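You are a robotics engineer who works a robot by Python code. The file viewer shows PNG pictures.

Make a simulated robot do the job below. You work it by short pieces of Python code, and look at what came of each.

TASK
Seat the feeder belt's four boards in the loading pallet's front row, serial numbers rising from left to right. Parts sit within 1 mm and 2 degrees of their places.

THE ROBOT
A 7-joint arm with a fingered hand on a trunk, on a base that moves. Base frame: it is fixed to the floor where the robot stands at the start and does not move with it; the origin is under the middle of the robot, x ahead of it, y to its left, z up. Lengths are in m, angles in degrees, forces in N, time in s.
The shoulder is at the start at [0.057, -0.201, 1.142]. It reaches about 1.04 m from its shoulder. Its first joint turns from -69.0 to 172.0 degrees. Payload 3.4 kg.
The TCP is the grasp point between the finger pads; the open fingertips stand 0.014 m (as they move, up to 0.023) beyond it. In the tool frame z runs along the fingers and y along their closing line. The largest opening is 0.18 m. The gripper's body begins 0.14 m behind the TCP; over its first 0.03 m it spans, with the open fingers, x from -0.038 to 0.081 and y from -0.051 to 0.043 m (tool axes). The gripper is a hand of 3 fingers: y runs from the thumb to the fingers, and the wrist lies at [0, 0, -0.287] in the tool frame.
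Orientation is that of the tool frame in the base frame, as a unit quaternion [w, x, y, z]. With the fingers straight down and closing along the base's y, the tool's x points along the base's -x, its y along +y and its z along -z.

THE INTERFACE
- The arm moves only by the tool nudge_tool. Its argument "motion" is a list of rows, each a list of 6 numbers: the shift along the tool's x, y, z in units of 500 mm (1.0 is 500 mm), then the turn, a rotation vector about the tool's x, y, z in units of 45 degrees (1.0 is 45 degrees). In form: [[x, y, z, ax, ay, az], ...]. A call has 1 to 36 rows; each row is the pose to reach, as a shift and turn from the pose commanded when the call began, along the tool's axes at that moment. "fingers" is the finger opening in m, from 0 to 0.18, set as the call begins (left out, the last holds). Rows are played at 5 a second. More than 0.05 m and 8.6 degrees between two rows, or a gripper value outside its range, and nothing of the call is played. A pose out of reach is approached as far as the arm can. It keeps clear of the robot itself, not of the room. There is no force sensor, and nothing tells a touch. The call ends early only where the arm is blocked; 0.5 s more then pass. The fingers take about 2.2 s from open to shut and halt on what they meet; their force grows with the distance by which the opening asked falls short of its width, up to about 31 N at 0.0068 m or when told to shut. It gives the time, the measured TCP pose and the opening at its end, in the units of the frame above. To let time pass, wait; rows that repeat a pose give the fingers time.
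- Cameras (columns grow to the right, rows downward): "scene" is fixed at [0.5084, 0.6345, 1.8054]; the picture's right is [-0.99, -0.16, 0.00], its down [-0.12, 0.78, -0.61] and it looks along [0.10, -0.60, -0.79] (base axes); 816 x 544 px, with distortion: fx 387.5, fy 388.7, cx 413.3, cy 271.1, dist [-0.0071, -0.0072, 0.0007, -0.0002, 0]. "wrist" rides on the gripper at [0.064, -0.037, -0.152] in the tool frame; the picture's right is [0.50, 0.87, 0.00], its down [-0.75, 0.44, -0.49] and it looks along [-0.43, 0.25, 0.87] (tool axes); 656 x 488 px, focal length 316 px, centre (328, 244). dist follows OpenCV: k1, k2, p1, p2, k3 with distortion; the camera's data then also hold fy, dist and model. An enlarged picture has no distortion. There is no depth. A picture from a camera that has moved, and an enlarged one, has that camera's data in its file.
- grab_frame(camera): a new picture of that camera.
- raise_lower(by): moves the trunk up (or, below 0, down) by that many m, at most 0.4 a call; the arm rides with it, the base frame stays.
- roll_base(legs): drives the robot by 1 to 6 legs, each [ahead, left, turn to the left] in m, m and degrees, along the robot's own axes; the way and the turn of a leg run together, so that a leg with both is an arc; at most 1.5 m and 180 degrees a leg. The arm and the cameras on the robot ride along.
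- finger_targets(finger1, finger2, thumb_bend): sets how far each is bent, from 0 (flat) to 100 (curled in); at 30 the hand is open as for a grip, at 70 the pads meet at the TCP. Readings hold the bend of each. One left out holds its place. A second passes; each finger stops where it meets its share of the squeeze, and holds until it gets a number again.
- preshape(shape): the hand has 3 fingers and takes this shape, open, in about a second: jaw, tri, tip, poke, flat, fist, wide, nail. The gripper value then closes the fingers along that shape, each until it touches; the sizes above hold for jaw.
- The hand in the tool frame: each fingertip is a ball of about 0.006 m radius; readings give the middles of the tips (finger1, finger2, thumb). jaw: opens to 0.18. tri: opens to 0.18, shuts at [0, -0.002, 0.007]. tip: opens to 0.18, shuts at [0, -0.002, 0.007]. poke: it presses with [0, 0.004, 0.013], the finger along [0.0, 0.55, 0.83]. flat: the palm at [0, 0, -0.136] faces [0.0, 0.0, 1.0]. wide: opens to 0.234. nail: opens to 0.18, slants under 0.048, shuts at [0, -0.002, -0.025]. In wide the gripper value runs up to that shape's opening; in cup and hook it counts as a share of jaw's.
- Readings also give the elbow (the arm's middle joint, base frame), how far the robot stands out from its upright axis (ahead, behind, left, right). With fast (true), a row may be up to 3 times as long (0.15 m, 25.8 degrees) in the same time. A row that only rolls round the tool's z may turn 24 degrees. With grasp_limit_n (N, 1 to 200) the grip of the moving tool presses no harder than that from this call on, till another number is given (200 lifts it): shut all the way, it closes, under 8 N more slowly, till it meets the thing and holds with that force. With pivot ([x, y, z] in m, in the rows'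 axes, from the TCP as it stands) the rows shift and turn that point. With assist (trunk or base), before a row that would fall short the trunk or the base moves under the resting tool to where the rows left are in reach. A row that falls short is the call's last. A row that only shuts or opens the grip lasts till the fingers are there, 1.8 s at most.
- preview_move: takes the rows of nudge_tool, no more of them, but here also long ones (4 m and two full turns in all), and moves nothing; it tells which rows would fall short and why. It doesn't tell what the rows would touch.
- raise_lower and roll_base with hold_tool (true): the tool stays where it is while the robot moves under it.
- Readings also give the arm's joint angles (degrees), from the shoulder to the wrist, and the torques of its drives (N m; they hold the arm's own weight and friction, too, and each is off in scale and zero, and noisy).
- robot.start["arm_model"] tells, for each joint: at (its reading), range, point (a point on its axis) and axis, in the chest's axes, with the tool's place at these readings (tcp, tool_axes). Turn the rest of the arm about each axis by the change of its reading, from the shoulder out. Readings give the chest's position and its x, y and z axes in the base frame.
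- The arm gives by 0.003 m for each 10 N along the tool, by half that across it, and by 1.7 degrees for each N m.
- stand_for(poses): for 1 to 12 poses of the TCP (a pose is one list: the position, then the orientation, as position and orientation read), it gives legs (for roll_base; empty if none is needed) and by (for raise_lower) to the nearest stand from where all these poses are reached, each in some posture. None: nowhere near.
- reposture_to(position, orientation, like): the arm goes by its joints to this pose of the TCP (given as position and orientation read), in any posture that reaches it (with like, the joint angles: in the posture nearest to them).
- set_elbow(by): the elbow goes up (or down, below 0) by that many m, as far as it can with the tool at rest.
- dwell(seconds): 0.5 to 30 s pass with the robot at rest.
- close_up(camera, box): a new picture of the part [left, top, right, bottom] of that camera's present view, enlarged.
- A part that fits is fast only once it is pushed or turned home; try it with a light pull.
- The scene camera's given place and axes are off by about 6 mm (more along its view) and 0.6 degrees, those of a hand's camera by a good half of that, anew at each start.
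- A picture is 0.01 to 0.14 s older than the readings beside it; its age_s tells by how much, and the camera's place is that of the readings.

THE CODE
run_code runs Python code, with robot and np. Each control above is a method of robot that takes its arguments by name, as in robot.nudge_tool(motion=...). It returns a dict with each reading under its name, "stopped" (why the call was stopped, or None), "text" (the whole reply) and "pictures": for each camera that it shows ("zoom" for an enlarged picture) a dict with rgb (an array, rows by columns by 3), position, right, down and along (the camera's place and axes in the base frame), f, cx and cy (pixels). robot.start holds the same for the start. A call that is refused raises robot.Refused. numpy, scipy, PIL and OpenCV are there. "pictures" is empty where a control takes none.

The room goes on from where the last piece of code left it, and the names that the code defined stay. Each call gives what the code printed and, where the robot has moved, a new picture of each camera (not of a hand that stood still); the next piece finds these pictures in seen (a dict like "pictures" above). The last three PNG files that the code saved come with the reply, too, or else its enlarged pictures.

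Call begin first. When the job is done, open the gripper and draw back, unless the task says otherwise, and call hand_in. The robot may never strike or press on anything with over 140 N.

Request:
begin()

```text
The code runs in /workdir/runs/start0.
t: 0.0
position: [0.3669, -0.3753, 1.2234]
orientation: [-0.001, 0.0, 1.0, 0.001]
opening: 0.1801
shape: jaw
bend: [30.0, 30.0, 30.0]
fingertips: [[0.0827, 0.0483, 0.0069], [-0.0835, 0.0483, 0.0074], [-0.0003, -0.0964, 0.0072]]
joint angles: [17.1, 132.2, 11.1, 95.9, -44.9, 104.1, 102.1]
joint torques: [6.89, 17.44, 8.09, -6.27, 0.58, 0.01, 0.09]
elbow: [0.0427, -0.4814, 1.4079]
trunk travel left (down, up): [-0.25, 0.292]
robot x, y, heading: [0.0053, -0.0021, 0.1]
stands out: [0.459, 0.256, 0.239, 0.569]
chest position: [0.04, -0.0061, 1.1441]
chest axes: [[0.9921, 0.0007, -0.1255], [0.0, 1.0, 0.0053], [0.1255, -0.0052, 0.9921]]
at 0 s; pictures: scene, wrist
```

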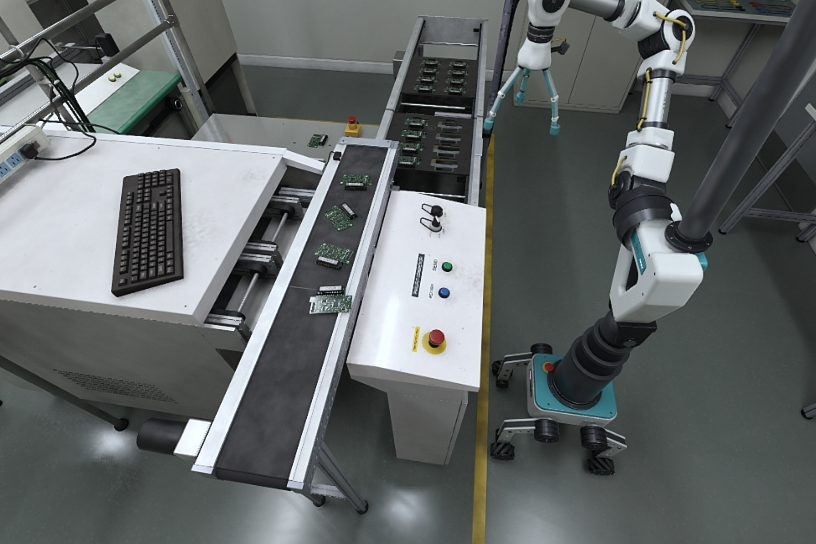

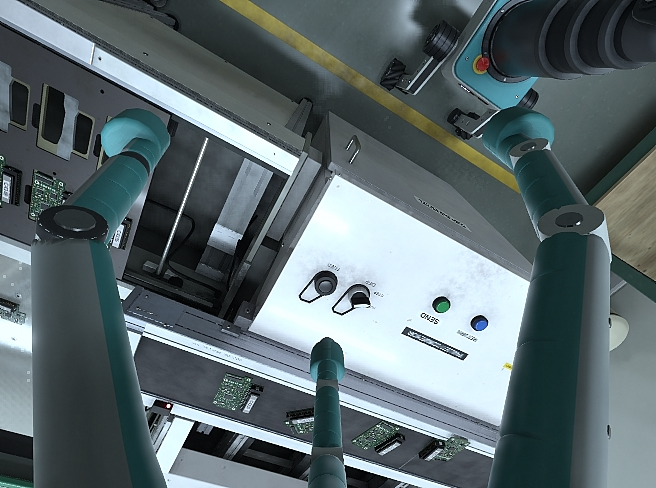

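```python
print(robot.start.keys())
print(robot.start['arm_model'])
for k,v in robot.start['pictures'].items():
    print(k,{a:b for a,b in v.items() if a!='rgb'})
import PIL.Image as I
def save(p,name):
    I.fromarray(p['rgb']).save(name)
r=robot.close_up(camera='scene',box=[370,85,490,205]); save(r['pictures']['zoom'],'a.png'); print(r['text'])
r=robot.close_up(camera='scene',box=[280,160,410,330]); save(r['pictures']['zoom'],'b.png')
r=robot.close_up(camera='scene',box=[280,10,520,210]); save(r['pictures']['zoom'],'c.png')
```

```text
dict_keys(['stopped', 'text', 't', 'position', 'orientation', 'opening', 'shape', 'bend', 'fingertips', 'joint angles', 'joint torques', 'elbow', 'trunk travel left (down, up)', 'robot x, y, heading', 'stands out', 'chest position', 'chest axes', 'pictures', 'arm_model'])
{'at': [17.14, 132.19, 11.14, 95.85, -44.93, 104.07, 102.13], 'range': [[-66.0, 170.0], [-23.0, 147.0], [-147.0, 147.0], [2.0, 144.0], [-164.0, 164.0], [-115.0, 115.0], [-172.0, 172.0]], 'point': [[0.0176, -0.12, 0.001], [0.0176, -0.1949, 0.0014], [-0.0055, -0.2801, 0.0759], [-0.0305, -0.4745, 0.2634], [0.0695, -0.4742, 0.3262], [0.2757, -0.3596, 0.4106], [0.2826, -0.3601, 0.356]], 'axis': [[-0.0007, -1.0, 0.0052], [-0.955, -0.0009, -0.2965], [-0.1996, -0.7374, 0.6453], [-0.3996, 0.6625, 0.6335], [0.9104, 0.2059, 0.359], [-0.2071, 0.9777, -0.0355], [0.1262, -0.0093, -0.992]], 'slides': [False, False, False, False, False, False, False], 'tcp': [0.3119, -0.3623, 0.1257], 'tool_axes': [[-0.992, 0.0002, -0.1262], [0.0013, 1.0, -0.0092], [0.1262, -0.0093, -0.992]]}
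scene {'position': array([0.5084, 0.6345, 1.8054]), 'right': array([-0.9878, -0.1557,  0.    ]), 'down': array([-0.1231,  0.7813, -0.6119]), 'along': array([ 0.0953, -0.6044, -0.7909]), 'f': 387.5, 'cx': 413.3, 'cy': 271.1, 'fy': 388.7, 'dist': array([-0.0071, -0.0072,  0.0007, -0.0002,  0.    ]), 'model': 'radial', 'age_s': 0.111}
wrist {'position': array([ 0.3034, -0.4124,  1.3759]), 'right': array([-0.5001,  0.866 ,  0.0027]), 'down': array([0.7545, 0.4342, 0.4921]), 'along': array([ 0.425 ,  0.248 , -0.8706]), 'f': 316.3, 'cx': 328.0, 'cy': 244.0, 'age_s': 0.135}
4.51 times; it has an f, cx and cy of its own
at 0 s; pictures: a.png, b.png, c.png
```

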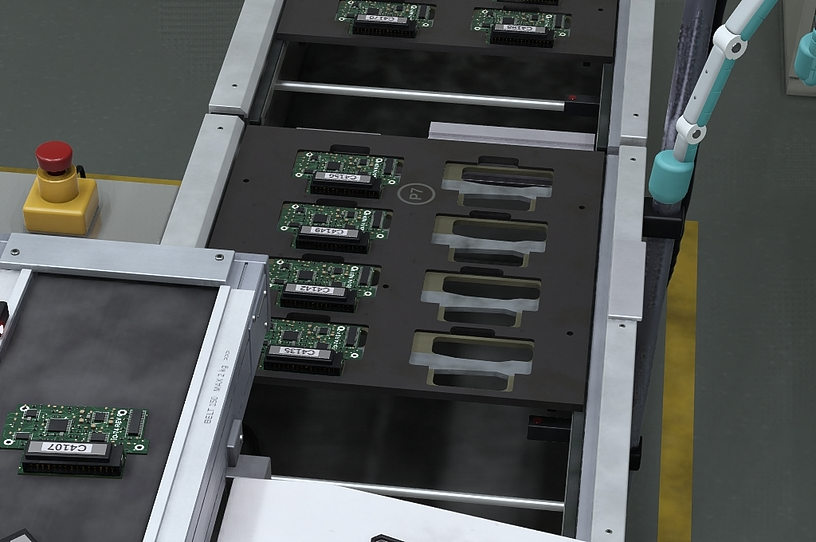

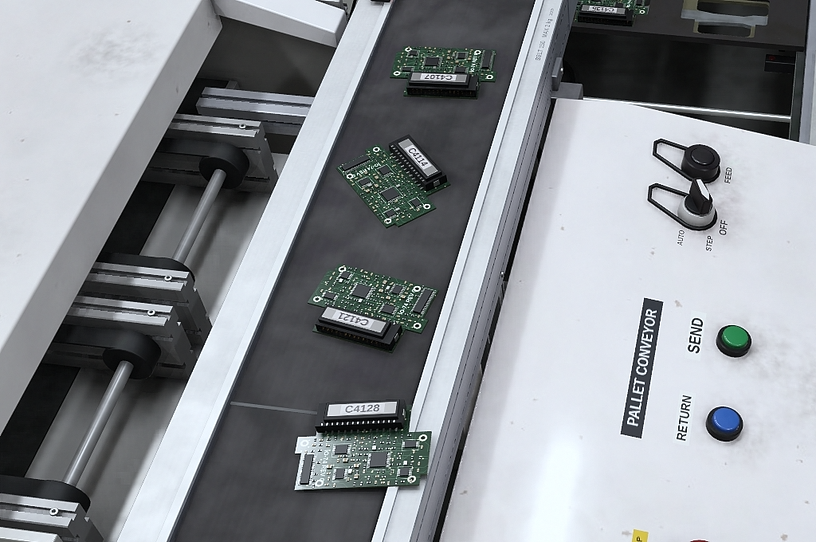

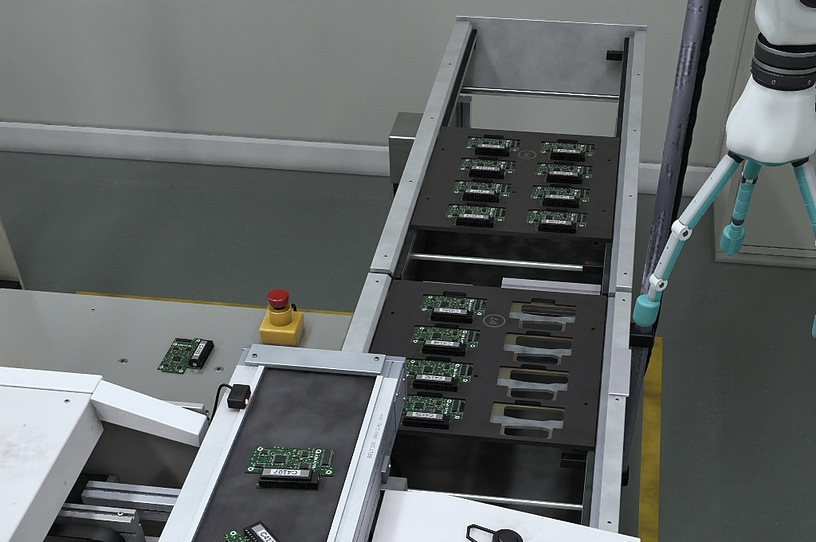

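```python
r=robot.close_up(camera='scene',box=[290,265,380,325]); save(r['pictures']['zoom'],'a.png'); print(r['text'])
r=robot.close_up(camera='scene',box=[385,105,480,180]); save(r['pictures']['zoom'],'b.png')
r=robot.close_up(camera='wrist',box=[200,350,480,488]); save(r['pictures']['zoom'],'c.png')
print({a:b for a,b in r['pictures']['zoom'].items() if a!='rgb'})
```

```text
9.05 times; it has an f, cx and cy of its own
{'position': array([ 0.3034, -0.4124,  1.3759]), 'right': array([-0.5001,  0.866 ,  0.0027]), 'down': array([0.7545, 0.4342, 0.4921]), 'along': array([ 0.425 ,  0.248 , -0.8706]), 'f': 741.0, 'cx': 299.9, 'cy': -83.7, 'age_s': 0.135}
at 0 s; pictures: a.png, b.png, c.png
```

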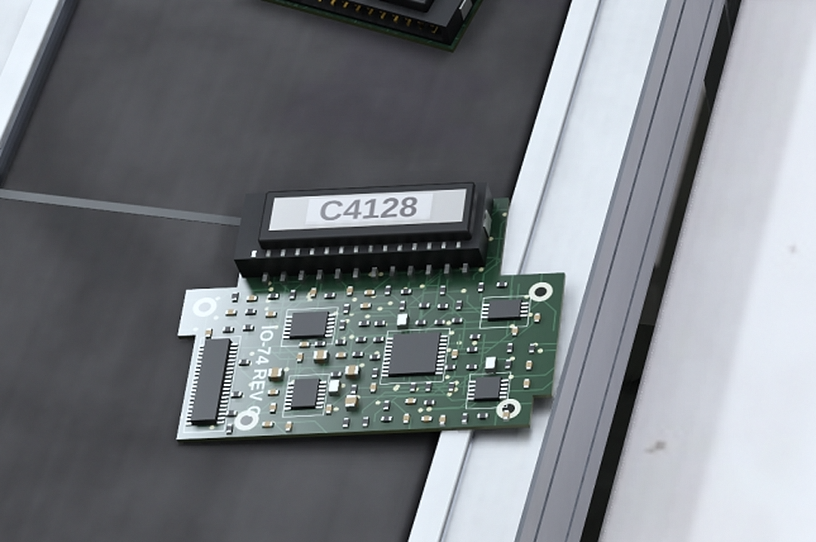

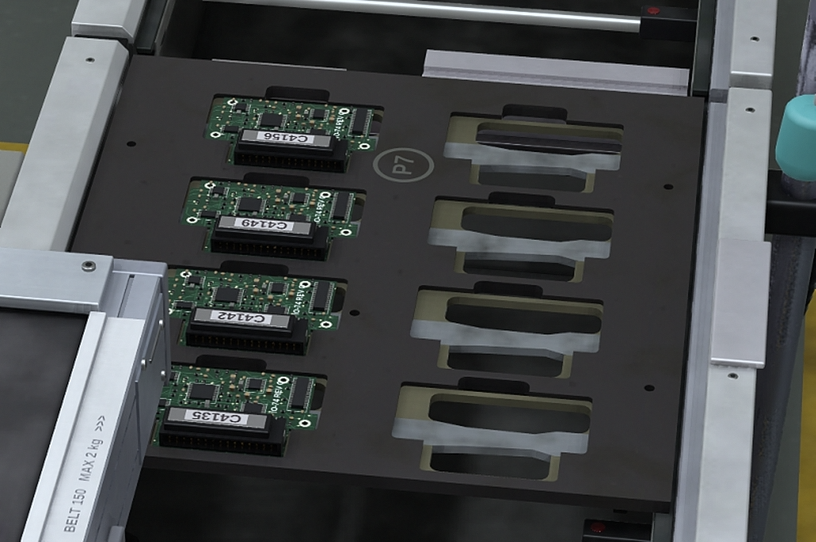

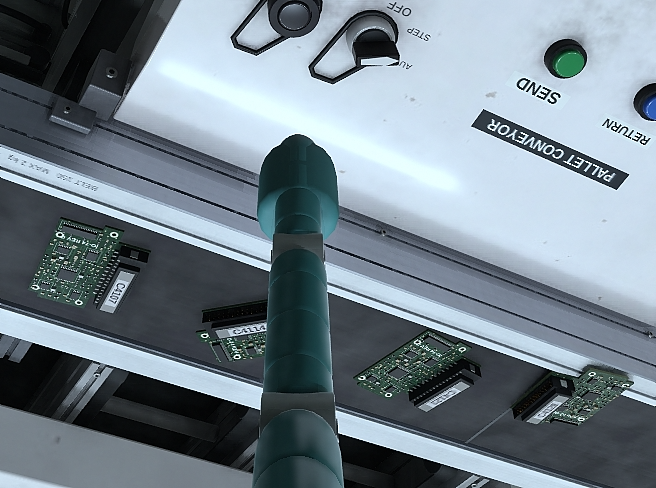

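```python
import cv2, time
from scipy.spatial.transform import Rotation as Rot
np.set_printoptions(precision=4,suppress=True,linewidth=150)
def ray(p,u,v):
    f=p['f']; fy=p.get('fy',f)
    x=(u-p['cx'])/f; y=(v-p['cy'])/fy
    if 'dist' in p and p['dist'] is not None:
        K=np.array([[f,0,p['cx']],[0,fy,p['cy']],[0,0,1.]])
        x,y=cv2.undistortPoints(np.array([[[u,v]]],float),K,np.array(p['dist']))[0,0]
    d=np.array(p['right'])*x+np.array(p['down'])*y+np.array(p['along'])
    return np.array(p['position']),d/np.linalg.norm(d)
def onz(p,u,v,z):
    o,d=ray(p,u,v); return o+d*(z-o[2])/d[2]
def tri(obs):
    A=np.zeros((3,3));b=np.zeros(3);rs=[]
    for p,u,v in obs:
        o,d=ray(p,u,v);M=np.eye(3)-np.outer(d,d);A+=M;b+=M@o;rs.append((o,M))
    X=np.linalg.solve(A,b)
    return X,[round(float(np.linalg.norm(M@(X-o))),4) for o,M in rs]
def proj(p,X):
    d=np.array(X)-p['position']
    z=d@p['along']
    return np.stack([p['cx']+p['f']*(d@p['right'])/z, p['cy']+p.get('fy',p['f'])*(d@p['down'])/z],-1)
S0=robot.start['pictures']['scene'];W0=robot.start['pictures']['wrist']
Wz=r['pictures']['zoom']
Sz=robot.close_up(camera='scene',box=[280,160,410,330])['pictures']['zoom']
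print('4107',tri([(Sz,443,79),(Wz,120,289)]))
print('4121',tri([(Sz,355,322),(Wz,445,395)]))
print('4128',tri([(Sz,362,409),(Wz,547,410)]))
print('send',tri([(Sz,734,337),(Wz,566,62)]))
Sp=robot.close_up(camera='scene',box=[385,105,480,180])['pictures']['zoom']
Wp=robot.close_up(camera='wrist',box=[0,40,200,280])['pictures']['zoom'];save(Wp,'a.png')
```

```text
4107 (array([ 0.8293, -0.2674,  1.0226]), [0.0009, 0.0009])
4121 (array([0.8273, 0.0366, 1.0208]), [0.0001, 0.0001])
4128 (array([0.7957, 0.1224, 1.025 ]), [0.0003, 0.0003])
send (array([ 0.5209, -0.0553,  0.9477]), [0.0006, 0.0006])
at 0 s; pictures: a.png
```

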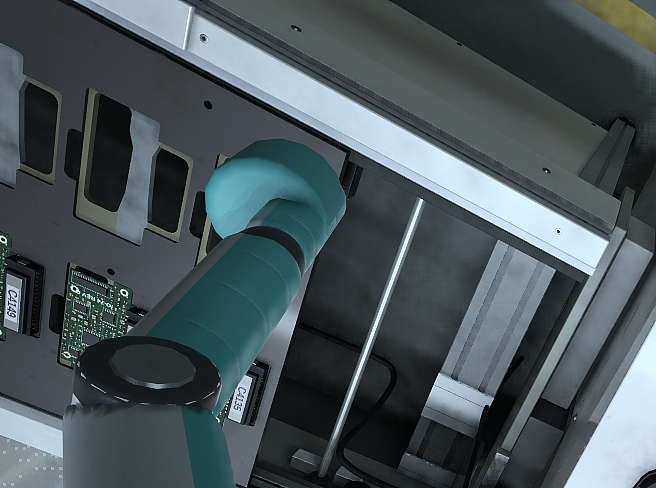

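```python
print('4149',tri([(Sp,265,227),(Wp,14,302)]))
print('4135',tri([(Sp,208,416),(Wp,242,398)]))
print('hole',tri([(Sp,354,313),(Wp,111,271)]))
print('hole',tri([(Sp,649,388),(Wp,208,104)]))
for uv in [(520,150),(515,240),(508,325),(495,425)]:
    print(onz(Sp,*uv,0.88))
```

```text
4149 (array([ 0.7353, -0.794 ,  0.8602]), [0.0015, 0.0015])
4135 (array([ 0.7362, -0.6101,  0.8605]), [0.0037, 0.0037])
hole (array([ 0.674 , -0.7338,  0.8496]), [0.0017, 0.0017])
hole (array([ 0.5018, -0.6868,  0.8524]), [0.0017, 0.0017])
[ 0.5953 -0.8674  0.88  ]
[ 0.5889 -0.7759  0.88  ]
[ 0.5844 -0.6949  0.88  ]
[ 0.582  -0.6053  0.88  ]
at 0 s; pictures: none, as the robot has not moved
```

```python
ST={'r':robot.start}
def q2R(q): return Rot.from_quat([q[1],q[2],q[3],q[0]]).as_matrix()
def R2q(R):
    q=Rot.from_matrix(R).as_quat(); return [float(q[3]),float(q[0]),float(q[1]),float(q[2])]
def cur():
    r=ST['r']; return np.array(r['position']),q2R(r['orientation'])
def Rz(a): return Rot.from_euler('z',a,degrees=True).as_matrix()
def Rx(a): return Rot.from_euler('x',a,degrees=True).as_matrix()
def Ry(a): return Rot.from_euler('y',a,degrees=True).as_matrix()
RD=np.diag([-1.,1,-1])
def down(yaw): return Rz(yaw)@RD
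def rows_to(wps,step=0.04,astep=7.5,base=None):
    p0,R0=base if base is not None else cur()
    rows=[];pa,Ra=p0,R0
    for p,R in wps:
        p=np.array(p,float)
        rv=Rot.from_matrix(Ra.T@R).as_rotvec()
        n=max(1,int(np.ceil(max(np.linalg.norm(p-pa)/step,np.degrees(np.linalg.norm(rv))/astep))))
        for i in range(1,n+1):
            pi=pa+(p-pa)*i/n; Ri=Ra@Rot.from_rotvec(rv*i/n).as_matrix()
            rows.append([float(x) for x in list(R0.T@(pi-p0)/0.5)+list(np.degrees(Rot.from_matrix(R0.T@Ri).as_rotvec())/45)])
        pa,Ra=p,R
    return rows
def upd(r,show=True):
    ST['r']=r
    if show:
        p,R=cur()
        e=Rot.from_matrix(R@RD.T).as_euler('xyz',degrees=True)
        print('t',r['t'],'pos',p,'rpy',e.round(2),'open',r['opening'],'stopped',r['stopped'],'q',r['joint angles'])
    return r
def prev(wps):
    r=robot.preview_move(motion=rows_to(wps,step=0.3,astep=45)); print(r['text']); return r
for P in [[0.59,-0.66,0.87],[0.59,-0.93,0.87],[0.83,-0.27,1.02],[0.80,0.12,1.02]]:
    print(P); prev([(P,down(0))])
print(robot.stand_for(poses=[[0.83,-0.27,1.02]+R2q(down(0)),[0.80,0.12,1.02]+R2q(down(0))])['text'])
print(robot.stand_for(poses=[[0.59,-0.66,0.87]+R2q(down(0)),[0.59,-0.93,0.87]+R2q(down(0))])['text'])
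print(robot.stand_for(poses=[[0.83,-0.27,1.02]+R2q(down(0)),[0.59,-0.93,0.87]+R2q(down(0))])['text'])
```

```text
[0.59, -0.66, 0.87]
every row is in reach
fingertips at the last pose, as now bent (base frame): [[0.506, -0.611, 0.866], [0.672, -0.611, 0.866], [0.589, -0.755, 0.866]]
[0.59, -0.93, 0.87]
would fall short: row 3 (row 3: the arm is stretched; short by 0.201 m and 0.0 degrees; no clear posture reaches the last pose from here; it does with the base 0.141 m ahead and -0.141 to the left and the trunk moved by -0.15; with assist the robot looks for a place from which the rows are in reach)
fingertips at the last pose, as now bent (base frame): [[0.506, -0.881, 0.866], [0.672, -0.881, 0.866], [0.589, -1.025, 0.866]]
[0.83, -0.27, 1.02]
would fall short: row 2 (row 2: joint 2 at its end (1 is at the shoulder); short by 0.137 m and 0.0 degrees; no clear posture reaches the last pose from here; it does with the base 0.1 m ahead and 0.0 to the left; it does with the tool turned by [0.0, -30.0, 0.0] degrees about the base axes; with assist the robot looks for a place from which the rows are in reach)
fingertips at the last pose, as now bent (base frame): [[0.746, -0.221, 1.015], [0.912, -0.221, 1.016], [0.829, -0.365, 1.016]]
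[0.8, 0.12, 1.02]
would fall short: row 2, 3 (row 2: joint 2 at its end (1 is at the shoulder); short by 0.119 m and 0.0 degrees; no clear posture reaches the last pose from here; it does with the base 0.2 m ahead and 0.0 to the left; it does with the tool turned by [21.0, -21.0, 0.0] degrees about the base axes; with assist the robot looks for a place from which the rows are in reach)
fingertips at the last pose, as now bent (base frame): [[0.716, 0.169, 1.015], [0.882, 0.169, 1.015], [0.799, 0.025, 1.015]]
legs: [[0.075, -0.075, 0.0], [0.0, 0.0, 60.0]]
by: 0.0
legs: [[0.15, -0.3, 0.0]]
by: 0.0
legs: [[0.15, -0.225, 0.0]]
by: -0.1
at 0 s; pictures: scene, wrist
```

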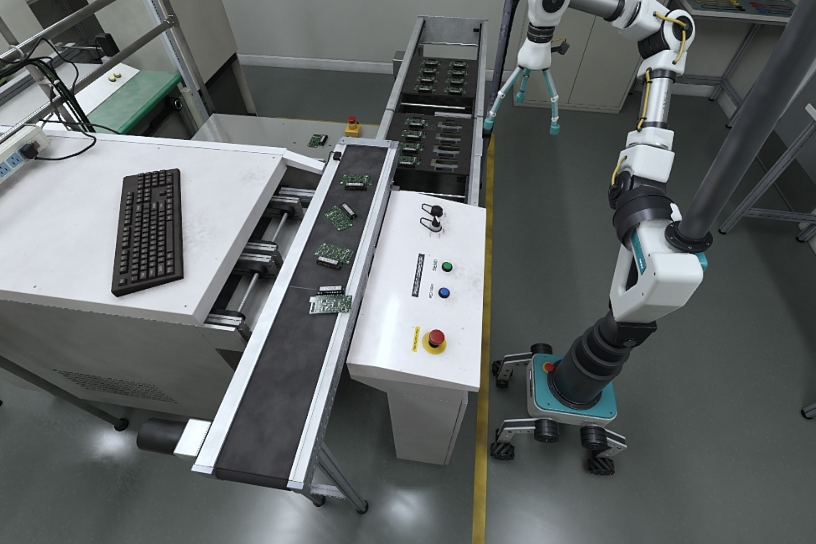

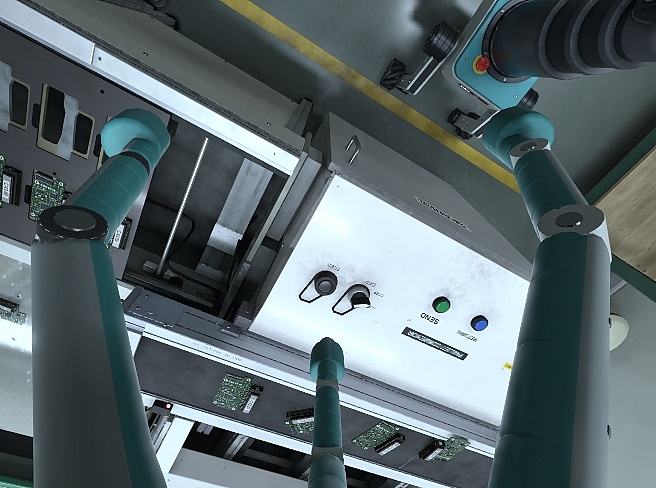

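```python
for n,uv,z in [('yellow',(481,470),0),('yellow',(487,250),0),('ped',(447,463),0),('ped2',(397,458),0),('console',(479,388),.93),('console',(486,208),.93),('wheel',(491,452),0.05),('wheel',(492,368),0.05),('wheel',(614,468),0.05),('conv',(480,200),.87),('conv',(488,22),.87),('pole',(500,90),1.0)]:
    print(n,onz(S0,*uv,z))
print('wrist view', onz(W0,330,113,0),onz(W0,220,0,0),onz(W0,385,80,0.05))
r=robot.close_up(camera='scene',box=[420,0,620,200]); save(r['pictures']['zoom'],'a.png')
r=robot.close_up(camera='scene',box=[400,280,680,500]); save(r['pictures']['zoom'],'b.png')
r=robot.close_up(camera='wrist',box=[200,0,560,260]); save(r['pictures']['zoom'],'c.png')
```

```text
yellow [0.2783 0.2566 0.    ]
yellow [ 0.3035 -0.9775  0.    ]
ped [0.4231 0.2518 0.    ]
ped2 [0.6375 0.2656 0.    ]
console [0.4102 0.2792 0.93  ]
console [ 0.4196 -0.3284  0.93  ]
wheel [0.2465 0.1915 0.05  ]
wheel [ 0.2551 -0.1864  0.05  ]
wheel [-0.2588  0.176   0.05  ]
conv [ 0.4363 -0.4324  0.87  ]
conv [ 0.4685 -2.0524  0.87  ]
pole [ 0.3985 -0.9685  1.    ]
wrist view [ 0.4434 -0.3181  0.    ] [ 0.3185 -0.8332  0.    ] [ 0.237  -0.2016  0.05  ]
at 0 s; pictures: a.png, b.png, c.png
```

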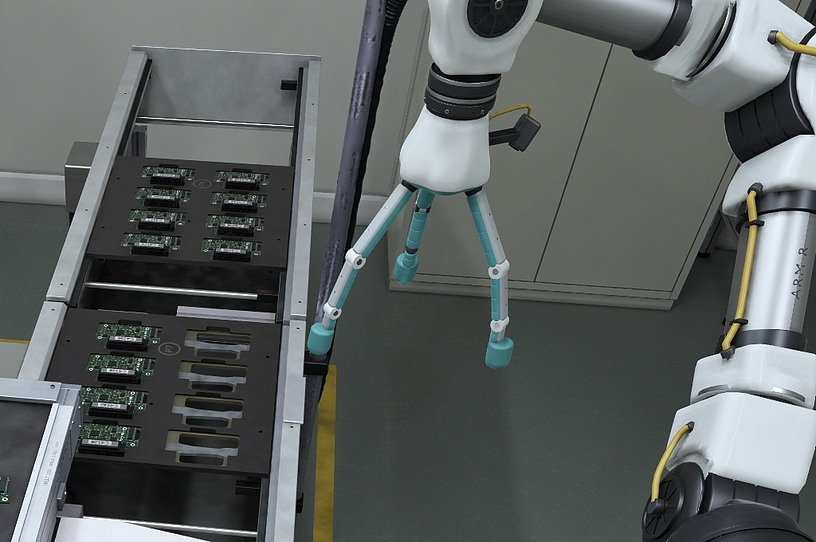

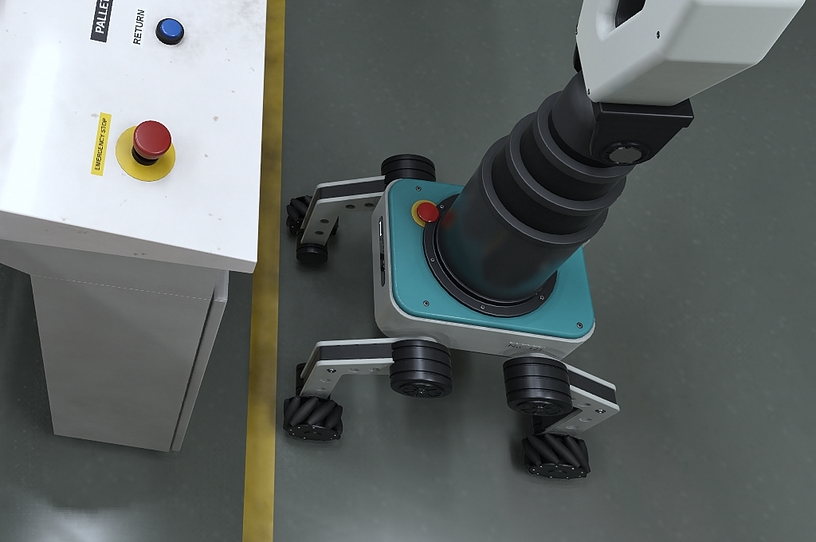

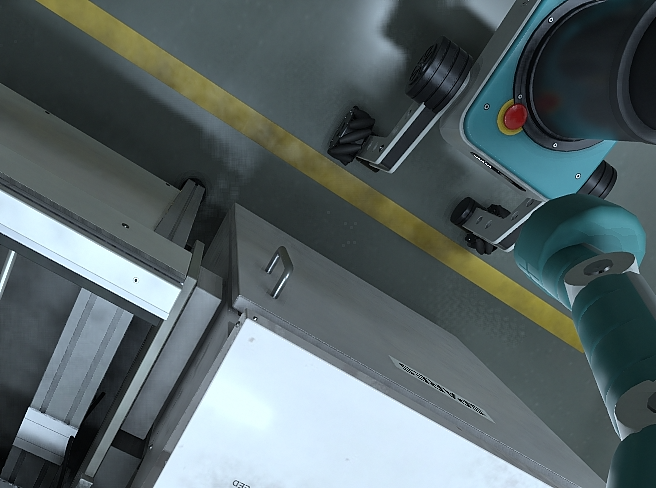

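```python
def go(p,R,step=0.04,astep=7.5,via=[],show=True,hold=0,**kw):
    rows=rows_to(list(via)+[(p,R)],step,astep)
    rows+= [rows[-1]]*hold
    assert len(rows)<=36,len(rows)
    return upd(robot.nudge_tool(motion=rows,**kw),show)
print('bracket',onz(S0,495,127,0.85),onz(S0,495,127,0.8))
prev([([0.45,-0.50,1.15],down(-65))])
r=go([0.45,-0.50,1.15],down(-65))
print(r['text'])
```

```text
bracket [ 0.3936 -0.9384  0.85  ] [ 0.3876 -1.0207  0.8   ]
every row is in reach
fingertips at the last pose, as now bent (base frame): [[0.457, -0.403, 1.145], [0.527, -0.554, 1.145], [0.362, -0.539, 1.145]]
t 3.2 pos [ 0.4478 -0.4978  1.1529] rpy [ -0.19  -0.12 -64.93] open 0.1801 stopped None q [7.3, 135.9, -6.6, 82.6, -44.3, 90.7, 145.0]
t: 3.2
position: [0.4478, -0.4978, 1.1529]
orientation: [0.0, 0.537, 0.844, -0.002]
opening: 0.1801
shape: jaw
bend: [30.0, 30.0, 30.0]
fingertips: [[0.0827, 0.0483, 0.0069], [-0.0835, 0.0483, 0.0074], [-0.0003, -0.0964, 0.0072]]
joint angles: [7.3, 135.9, -6.6, 82.6, -44.3, 90.7, 145.0]
joint torques: [10.46, 21.59, 8.2, -5.45, 0.63, 0.1, 0.16]
elbow: [0.0883, -0.4707, 1.4138]
joints allow a turn about the tool's z of: [30.0, -330.0]
trunk travel left (down, up): [-0.25, 0.292]
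robot x, y, heading: [0.0053, -0.0021, 0.1]
stands out: [0.536, 0.256, 0.239, 0.606]
chest position: [0.0404, -0.0066, 1.1438]
chest axes: [[0.992, 0.0007, -0.1261], [0.0, 1.0, 0.0057], [0.1261, -0.0056, 0.992]]
at 3 s; pictures: scene, wrist
```

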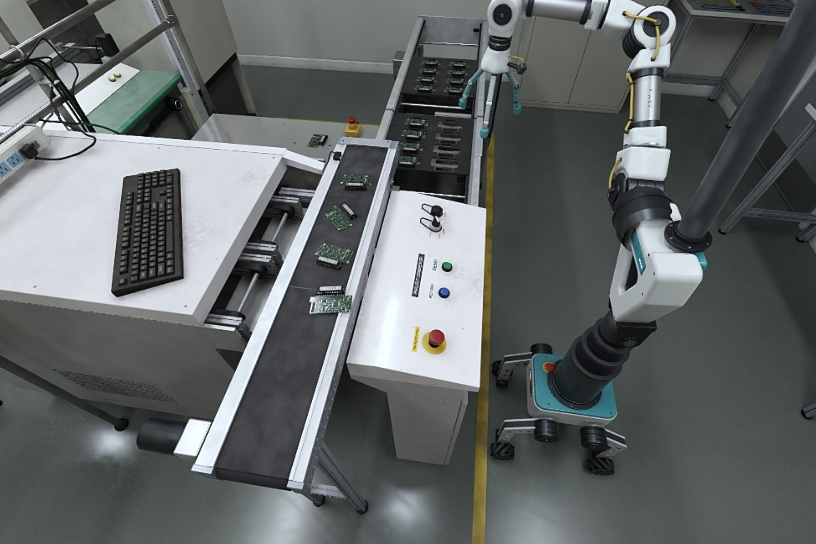

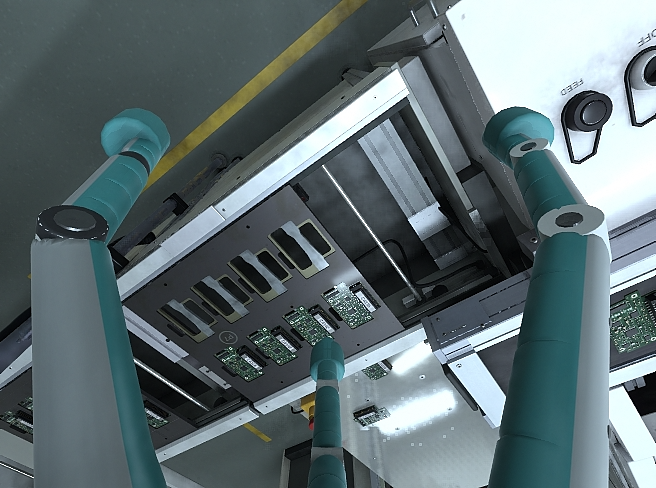

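```python
W1=seen['wrist']
print(onz(W1,220,162,0), onz(W1,172,207,0.75),onz(W1,172,207,0.8))
def zoom(box,name=None,cam='wrist'):
    p=robot.close_up(camera=cam,box=[float(x) for x in box])['pictures']['zoom']
    if name: save(p,name)
    return p
Z1=zoom([140,190,390,390],'a.png')
Z2=zoom([90,130,270,280],'b.png')
Z3=zoom([440,0,560,200],'c.png','scene')
```

```text
[ 0.4151 -1.0277  0.    ] [ 0.4091 -0.8339  0.75  ] [ 0.4072 -0.7997  0.8   ]
at 3 s; pictures: a.png, b.png, c.png
```

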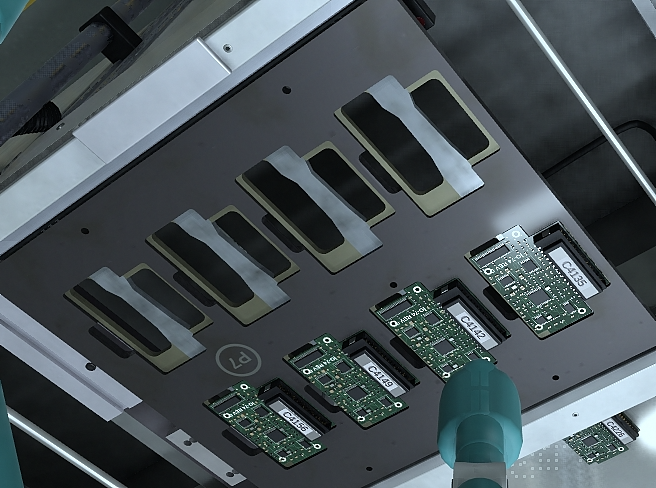

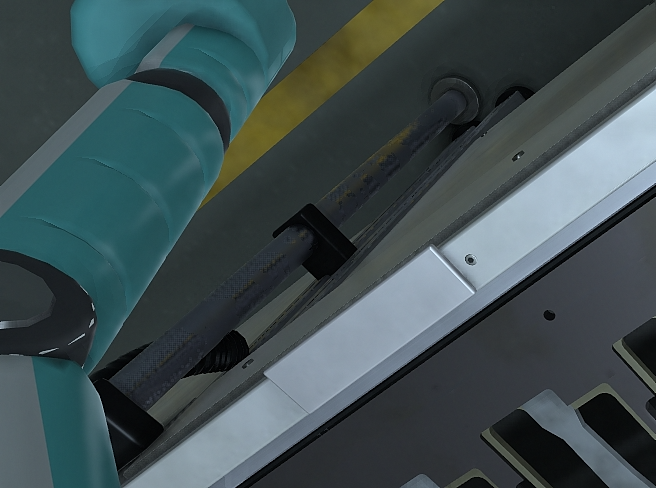

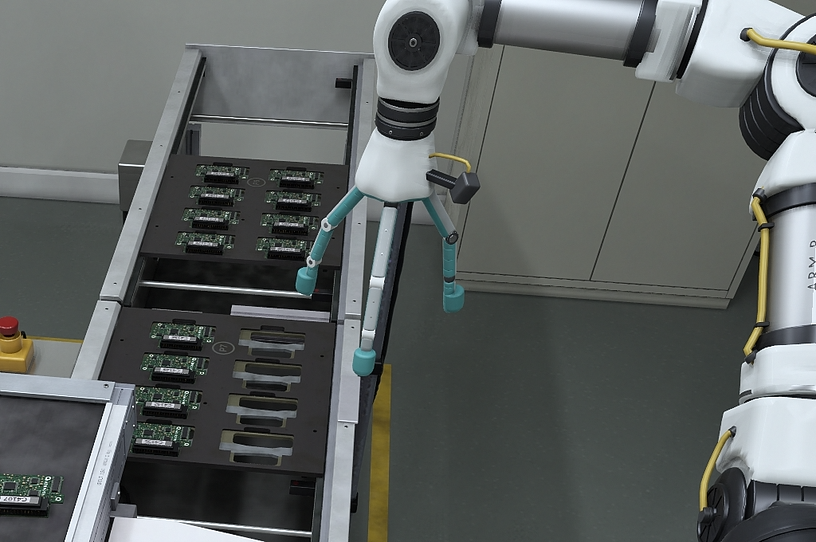

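```python
print('pole foot',onz(Z2,455,100,0))
AM=robot.start['arm_model']
def fk(q,r=None):
    r=r or ST['r']
    C=np.array(r['chest axes']).T; c=np.array(r['chest position'])
    Rr=np.eye(3);t=np.zeros(3);pts=[]
    for i in range(7):
        P=np.array(AM['point'][i]);a=np.array(AM['axis'][i]);a=a/np.linalg.norm(a)
        pts.append(Rr@P+t)
        Ri=Rot.from_rotvec(a*np.radians(q[i]-AM['at'][i])).as_matrix()
        t=Rr@(P-Ri@P)+t;Rr=Rr@Ri
    pts.append(Rr@np.array(AM['tcp'])+t)
    return np.array([C@p+c for p in pts]),C@Rr@np.array(AM['tool_axes']).T
print(fk(ST['r']['joint angles']),cur())
r=upd(robot.roll_base(legs=[[0.105,-0.25,0]]));print(r['text'])
```

```text
pole foot [ 0.409  -1.0272  0.    ]
(array([[ 0.058 , -0.1266,  1.1419],
       [ 0.058 , -0.2015,  1.1418],
       [ 0.0577, -0.2819,  1.2247],
       [ 0.0891, -0.4721,  1.4156],
       [ 0.1969, -0.5134,  1.4406],
       [ 0.4463, -0.4895,  1.4439],
       [ 0.4464, -0.49  ,  1.3888],
       [ 0.4468, -0.4922,  1.1567]]), array([[-0.4245,  0.9054,  0.0021],
       [ 0.9054,  0.4245, -0.0094],
       [-0.0094, -0.002 , -1.    ]])) (array([ 0.4478, -0.4978,  1.1529]), array([[-0.4237,  0.9058, -0.0021],
       [ 0.9058,  0.4237, -0.0034],
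       [-0.0021, -0.0034, -1.    ]]))
t 5.8 pos [ 0.5513 -0.7654  1.1452] rpy [  0.2    0.54 -65.09] open 0.1801 stopped None q [7.2, 135.7, -6.7, 82.5, -44.3, 90.8, 145.0]
t: 5.8
position: [0.5513, -0.7654, 1.1452]
orientation: [-0.003, 0.538, 0.843, 0.004]
opening: 0.1801
shape: jaw
bend: [30.0, 30.0, 30.0]
fingertips: [[0.0827, 0.0483, 0.0069], [-0.0835, 0.0483, 0.0074], [-0.0003, -0.0964, 0.0072]]
joint angles: [7.2, 135.7, -6.7, 82.5, -44.3, 90.8, 145.0]
joint torques: [11.14, 24.46, 9.68, -6.04, 0.66, -0.06, 0.03]
elbow: [0.1909, -0.725, 1.4155]
trunk travel left (down, up): [-0.25, 0.293]
robot x, y, heading: [0.1023, -0.2489, -0.0]
stands out: [0.536, 0.271, 0.264, 0.622]
chest position: [0.1431, -0.2717, 1.1427]
chest axes: [[0.992, 0.0001, -0.1263], [0.002, 0.9999, 0.016], [0.1263, -0.0161, 0.9919]]
at 6 s; pictures: scene, wrist
```

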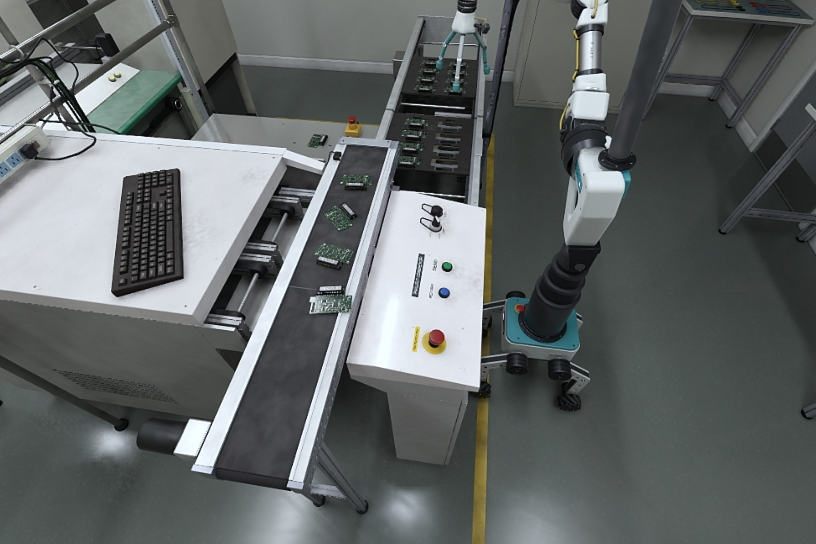

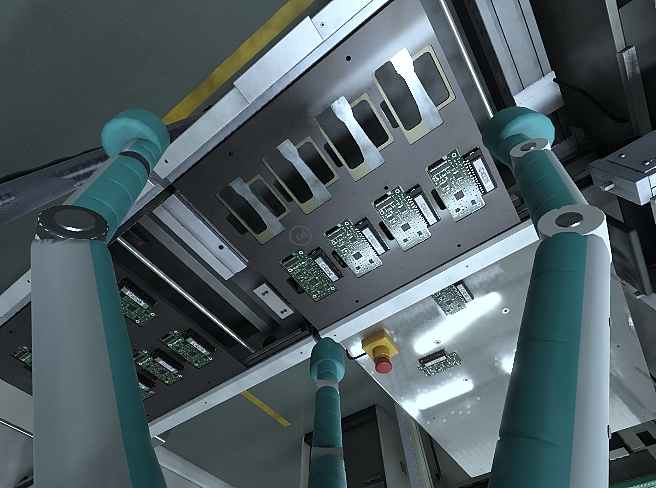

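```python
W2=seen['wrist']
Z4=zoom([200,30,520,310],'a.png')
r=upd(robot.raise_lower(by=-0.12));print(r['text'])
for P in [[0.59,-0.63,0.86],[0.59,-0.91,0.86],[0.83,-0.27,1.02],[0.83,-0.27,1.08]]:
    print(P); prev([(P,down(0))])
```

```text
t 7.9 pos [ 0.5529 -0.7537  1.0312] rpy [ -0.1   -0.06 -65.09] open 0.1801 stopped None q [27.5, 145.0, -23.0, 91.2, -36.0, 84.8, 136.9]
t: 7.9
position: [0.5529, -0.7537, 1.0312]
orientation: [0.0, 0.538, 0.843, -0.001]
opening: 0.1801
shape: jaw
bend: [30.0, 30.0, 30.0]
fingertips: [[0.0827, 0.0483, 0.0069], [-0.0835, 0.0483, 0.0074], [-0.0003, -0.0964, 0.0072]]
joint angles: [27.5, 145.0, -23.0, 91.2, -36.0, 84.8, 136.9]
joint torques: [6.95, 19.03, 7.08, -6.84, 0.55, 0.06, 0.06]
elbow: [0.1953, -0.6887, 1.3264]
trunk travel left (down, up): [-0.13, 0.413]
robot x, y, heading: [0.1021, -0.2493, -0.0]
stands out: [0.537, 0.276, 0.265, 0.61]
chest position: [0.2011, -0.2551, 1.0224]
chest axes: [[0.9498, -0.0012, -0.3128], [0.002, 1.0, 0.0021], [0.3128, -0.0026, 0.9498]]
the hand was carried 0.01 m aside
[0.59, -0.63, 0.86]
every row is in reach
fingertips at the last pose, as now bent (base frame): [[0.506, -0.582, 0.852], [0.672, -0.582, 0.852], [0.589, -0.726, 0.852]]
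[0.59, -0.91, 0.86]
every row is in reach
fingertips at the last pose, as now bent (base frame): [[0.506, -0.862, 0.852], [0.672, -0.862, 0.852], [0.589, -1.006, 0.851]]
[0.83, -0.27, 1.02]
would fall short: row 2 (row 2: joint 2 at its end (1 is at the shoulder); short by 0.157 m and 18.0 degrees; another posture of the arm reaches the last pose; with assist the robot looks for a place from which the rows are in reach)
fingertips at the last pose, as now bent (base frame): [[0.746, -0.223, 1.013], [0.912, -0.223, 1.013], [0.829, -0.367, 1.012]]
[0.83, -0.27, 1.08]
would fall short: row 2 (row 2: joint 2, 6 at its end (1 is at the shoulder); short by 0.175 m and 20.0 degrees; another posture of the arm reaches the last pose; with assist the robot looks for a place from which the rows are in reach)
fingertips at the last pose, as now bent (base frame): [[0.746, -0.223, 1.073], [0.912, -0.223, 1.073], [0.829, -0.367, 1.072]]
at 8 s; pictures: scene, wrist, a.png
```

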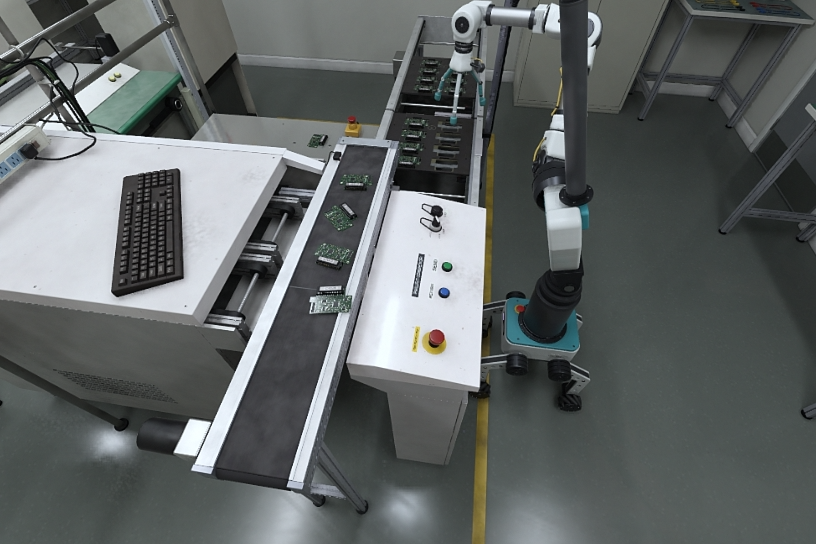

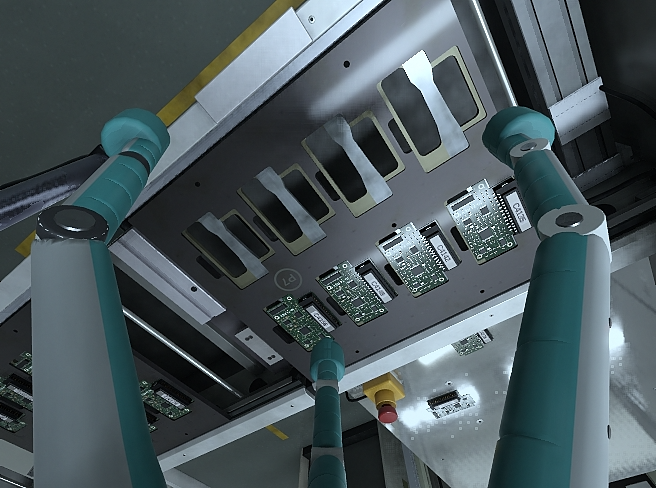

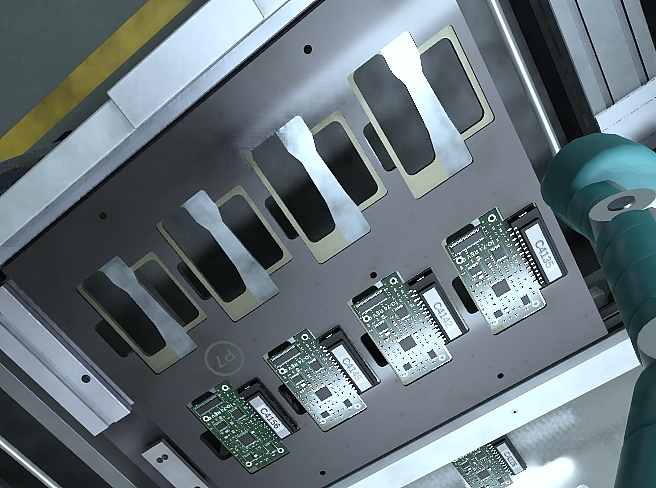

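```python
VIEWS={}
def hires(name,box=(82,0,574,488),s=4):
    l,t,rr,b=box; tw,th=656/s,488/s
    nx=int(np.ceil((rr-l)/tw-1e-6));ny=int(np.ceil((b-t)/th-1e-6))
    Wd=int(round((rr-l)*s));Hd=int(round((b-t)*s))
    out=np.zeros((Hd,Wd,3),np.uint8); F=None
    for j in range(ny):
        for i in range(nx):
            x0=min(l+i*tw,656-tw);y0=min(t+j*th,488-th)
            p=zoom([x0,y0,x0+tw,y0+th])
            if F is None: F=p['f'];CX=p['cx']+(x0-l)*s;CY=p['cy']+(y0-t)*s;p0=p
            k=F/p['f']
            M=np.array([[k,0,CX-k*p['cx']],[0,k,CY-k*p['cy']]])
            w=cv2.warpAffine(p['rgb'],M,(Wd,Hd),flags=cv2.INTER_LINEAR,borderMode=cv2.BORDER_REPLICATE)
            m=cv2.warpAffine(np.ones(p['rgb'].shape[:2],np.uint8),M,(Wd,Hd),flags=cv2.INTER_NEAREST)>0
            out[m]=w[m]
    V=dict(rgb=out,f=F,cx=CX,cy=CY,position=np.array(p0['position']),right=np.array(p0['right']),down=np.array(p0['down']),along=np.array(p0['along']),r={k:v for k,v in ST['r'].items() if k!='pictures'})
    VIEWS[name]=V; return V
def ortho(V,c,z,size=(0.16,0.12),res=0.00015,yaw=0):
    # picture up = +x, picture left = +y
    w=int(size[0]/res);h=int(size[1]/res)
    u,v=np.meshgrid(np.arange(w)-w/2,np.arange(h)-h/2)
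    L=np.stack([-v*res,-u*res,0*u],-1)@Rz(yaw).T+np.array([c[0],c[1],z])
    uv=proj(V,L).astype(np.float32)
    return cv2.remap(V['rgb'],uv[...,0],uv[...,1],cv2.INTER_LINEAR)
def sv(a,name): I.fromarray(a).save(name)
r=go([0.64,-0.76,0.935],down(0))
t0=time.time();V=hires('p1');print(time.time()-t0,V['f'],V['cx'],V['cy'],V['rgb'].shape)
save(V,'a.png')
```

```text
t 10.3 pos [ 0.6386 -0.7597  0.9339] rpy [0.11 0.23 0.  ] open 0.1801 stopped None q [10.1, 126.9, -1.3, 84.8, -52.6, 84.3, 84.9]
7.345812559127808 1265.2 984.0 976.0 (1952, 1968, 3)
at 10 s; pictures: scene, wrist, a.png
```

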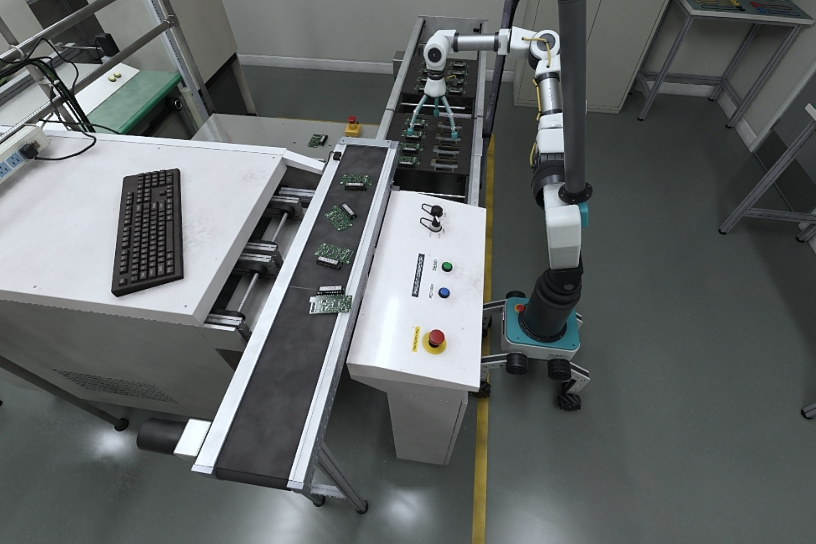

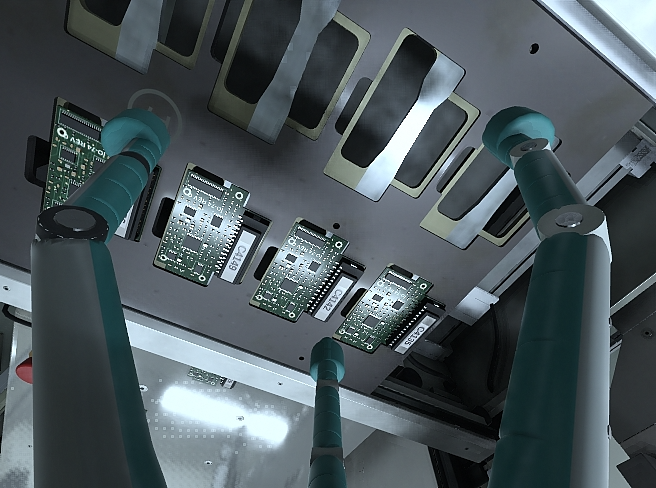

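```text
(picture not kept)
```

```python
r=go([0.70,-0.80,0.935],down(-60));V=hires('p2')
r=go([0.68,-0.76,0.935],down(60));V=hires('p3')
r=go([0.66,-0.76,0.935],down(130));V=hires('p4')
r=go([0.64,-0.78,0.935],down(200));V=hires('p5')
sv(np.vstack([np.hstack([ortho(VIEWS[k],(0.66,-0.78),0.848,(0.42,0.30),0.0006) for k in ks]) for ks in (['p2','p3'],['p4','p5'])]),'a.png')
```

```text
t 12.6 pos [ 0.7    -0.8007  0.9349] rpy [  0.2    0.11 -60.1 ] open 0.1801 stopped None q [-3.3, 135.7, -5.6, 69.5, -38.5, 80.2, 131.6]
t 16.4 pos [ 0.6794 -0.7594  0.9353] rpy [ 0.06  0.1  60.  ] open 0.1801 stopped None q [-1.0, 125.0, 11.8, 76.9, -56.0, 88.0, 25.9]
t 19.0 pos [ 0.6609 -0.7612  0.9352] rpy [  0.    0.  130.2] open 0.1801 stopped None q [0.1, 118.2, 19.1, 79.8, -63.8, 93.4, -40.6]
t 21.4 pos [ 0.64   -0.7794  0.9341] rpy [   0.25    0.07 -160.08] open 0.1801 stopped None q [1.8, 111.7, 24.2, 81.0, -70.8, 99.1, -110.0]
at 21 s; pictures: scene, wrist, a.png
```

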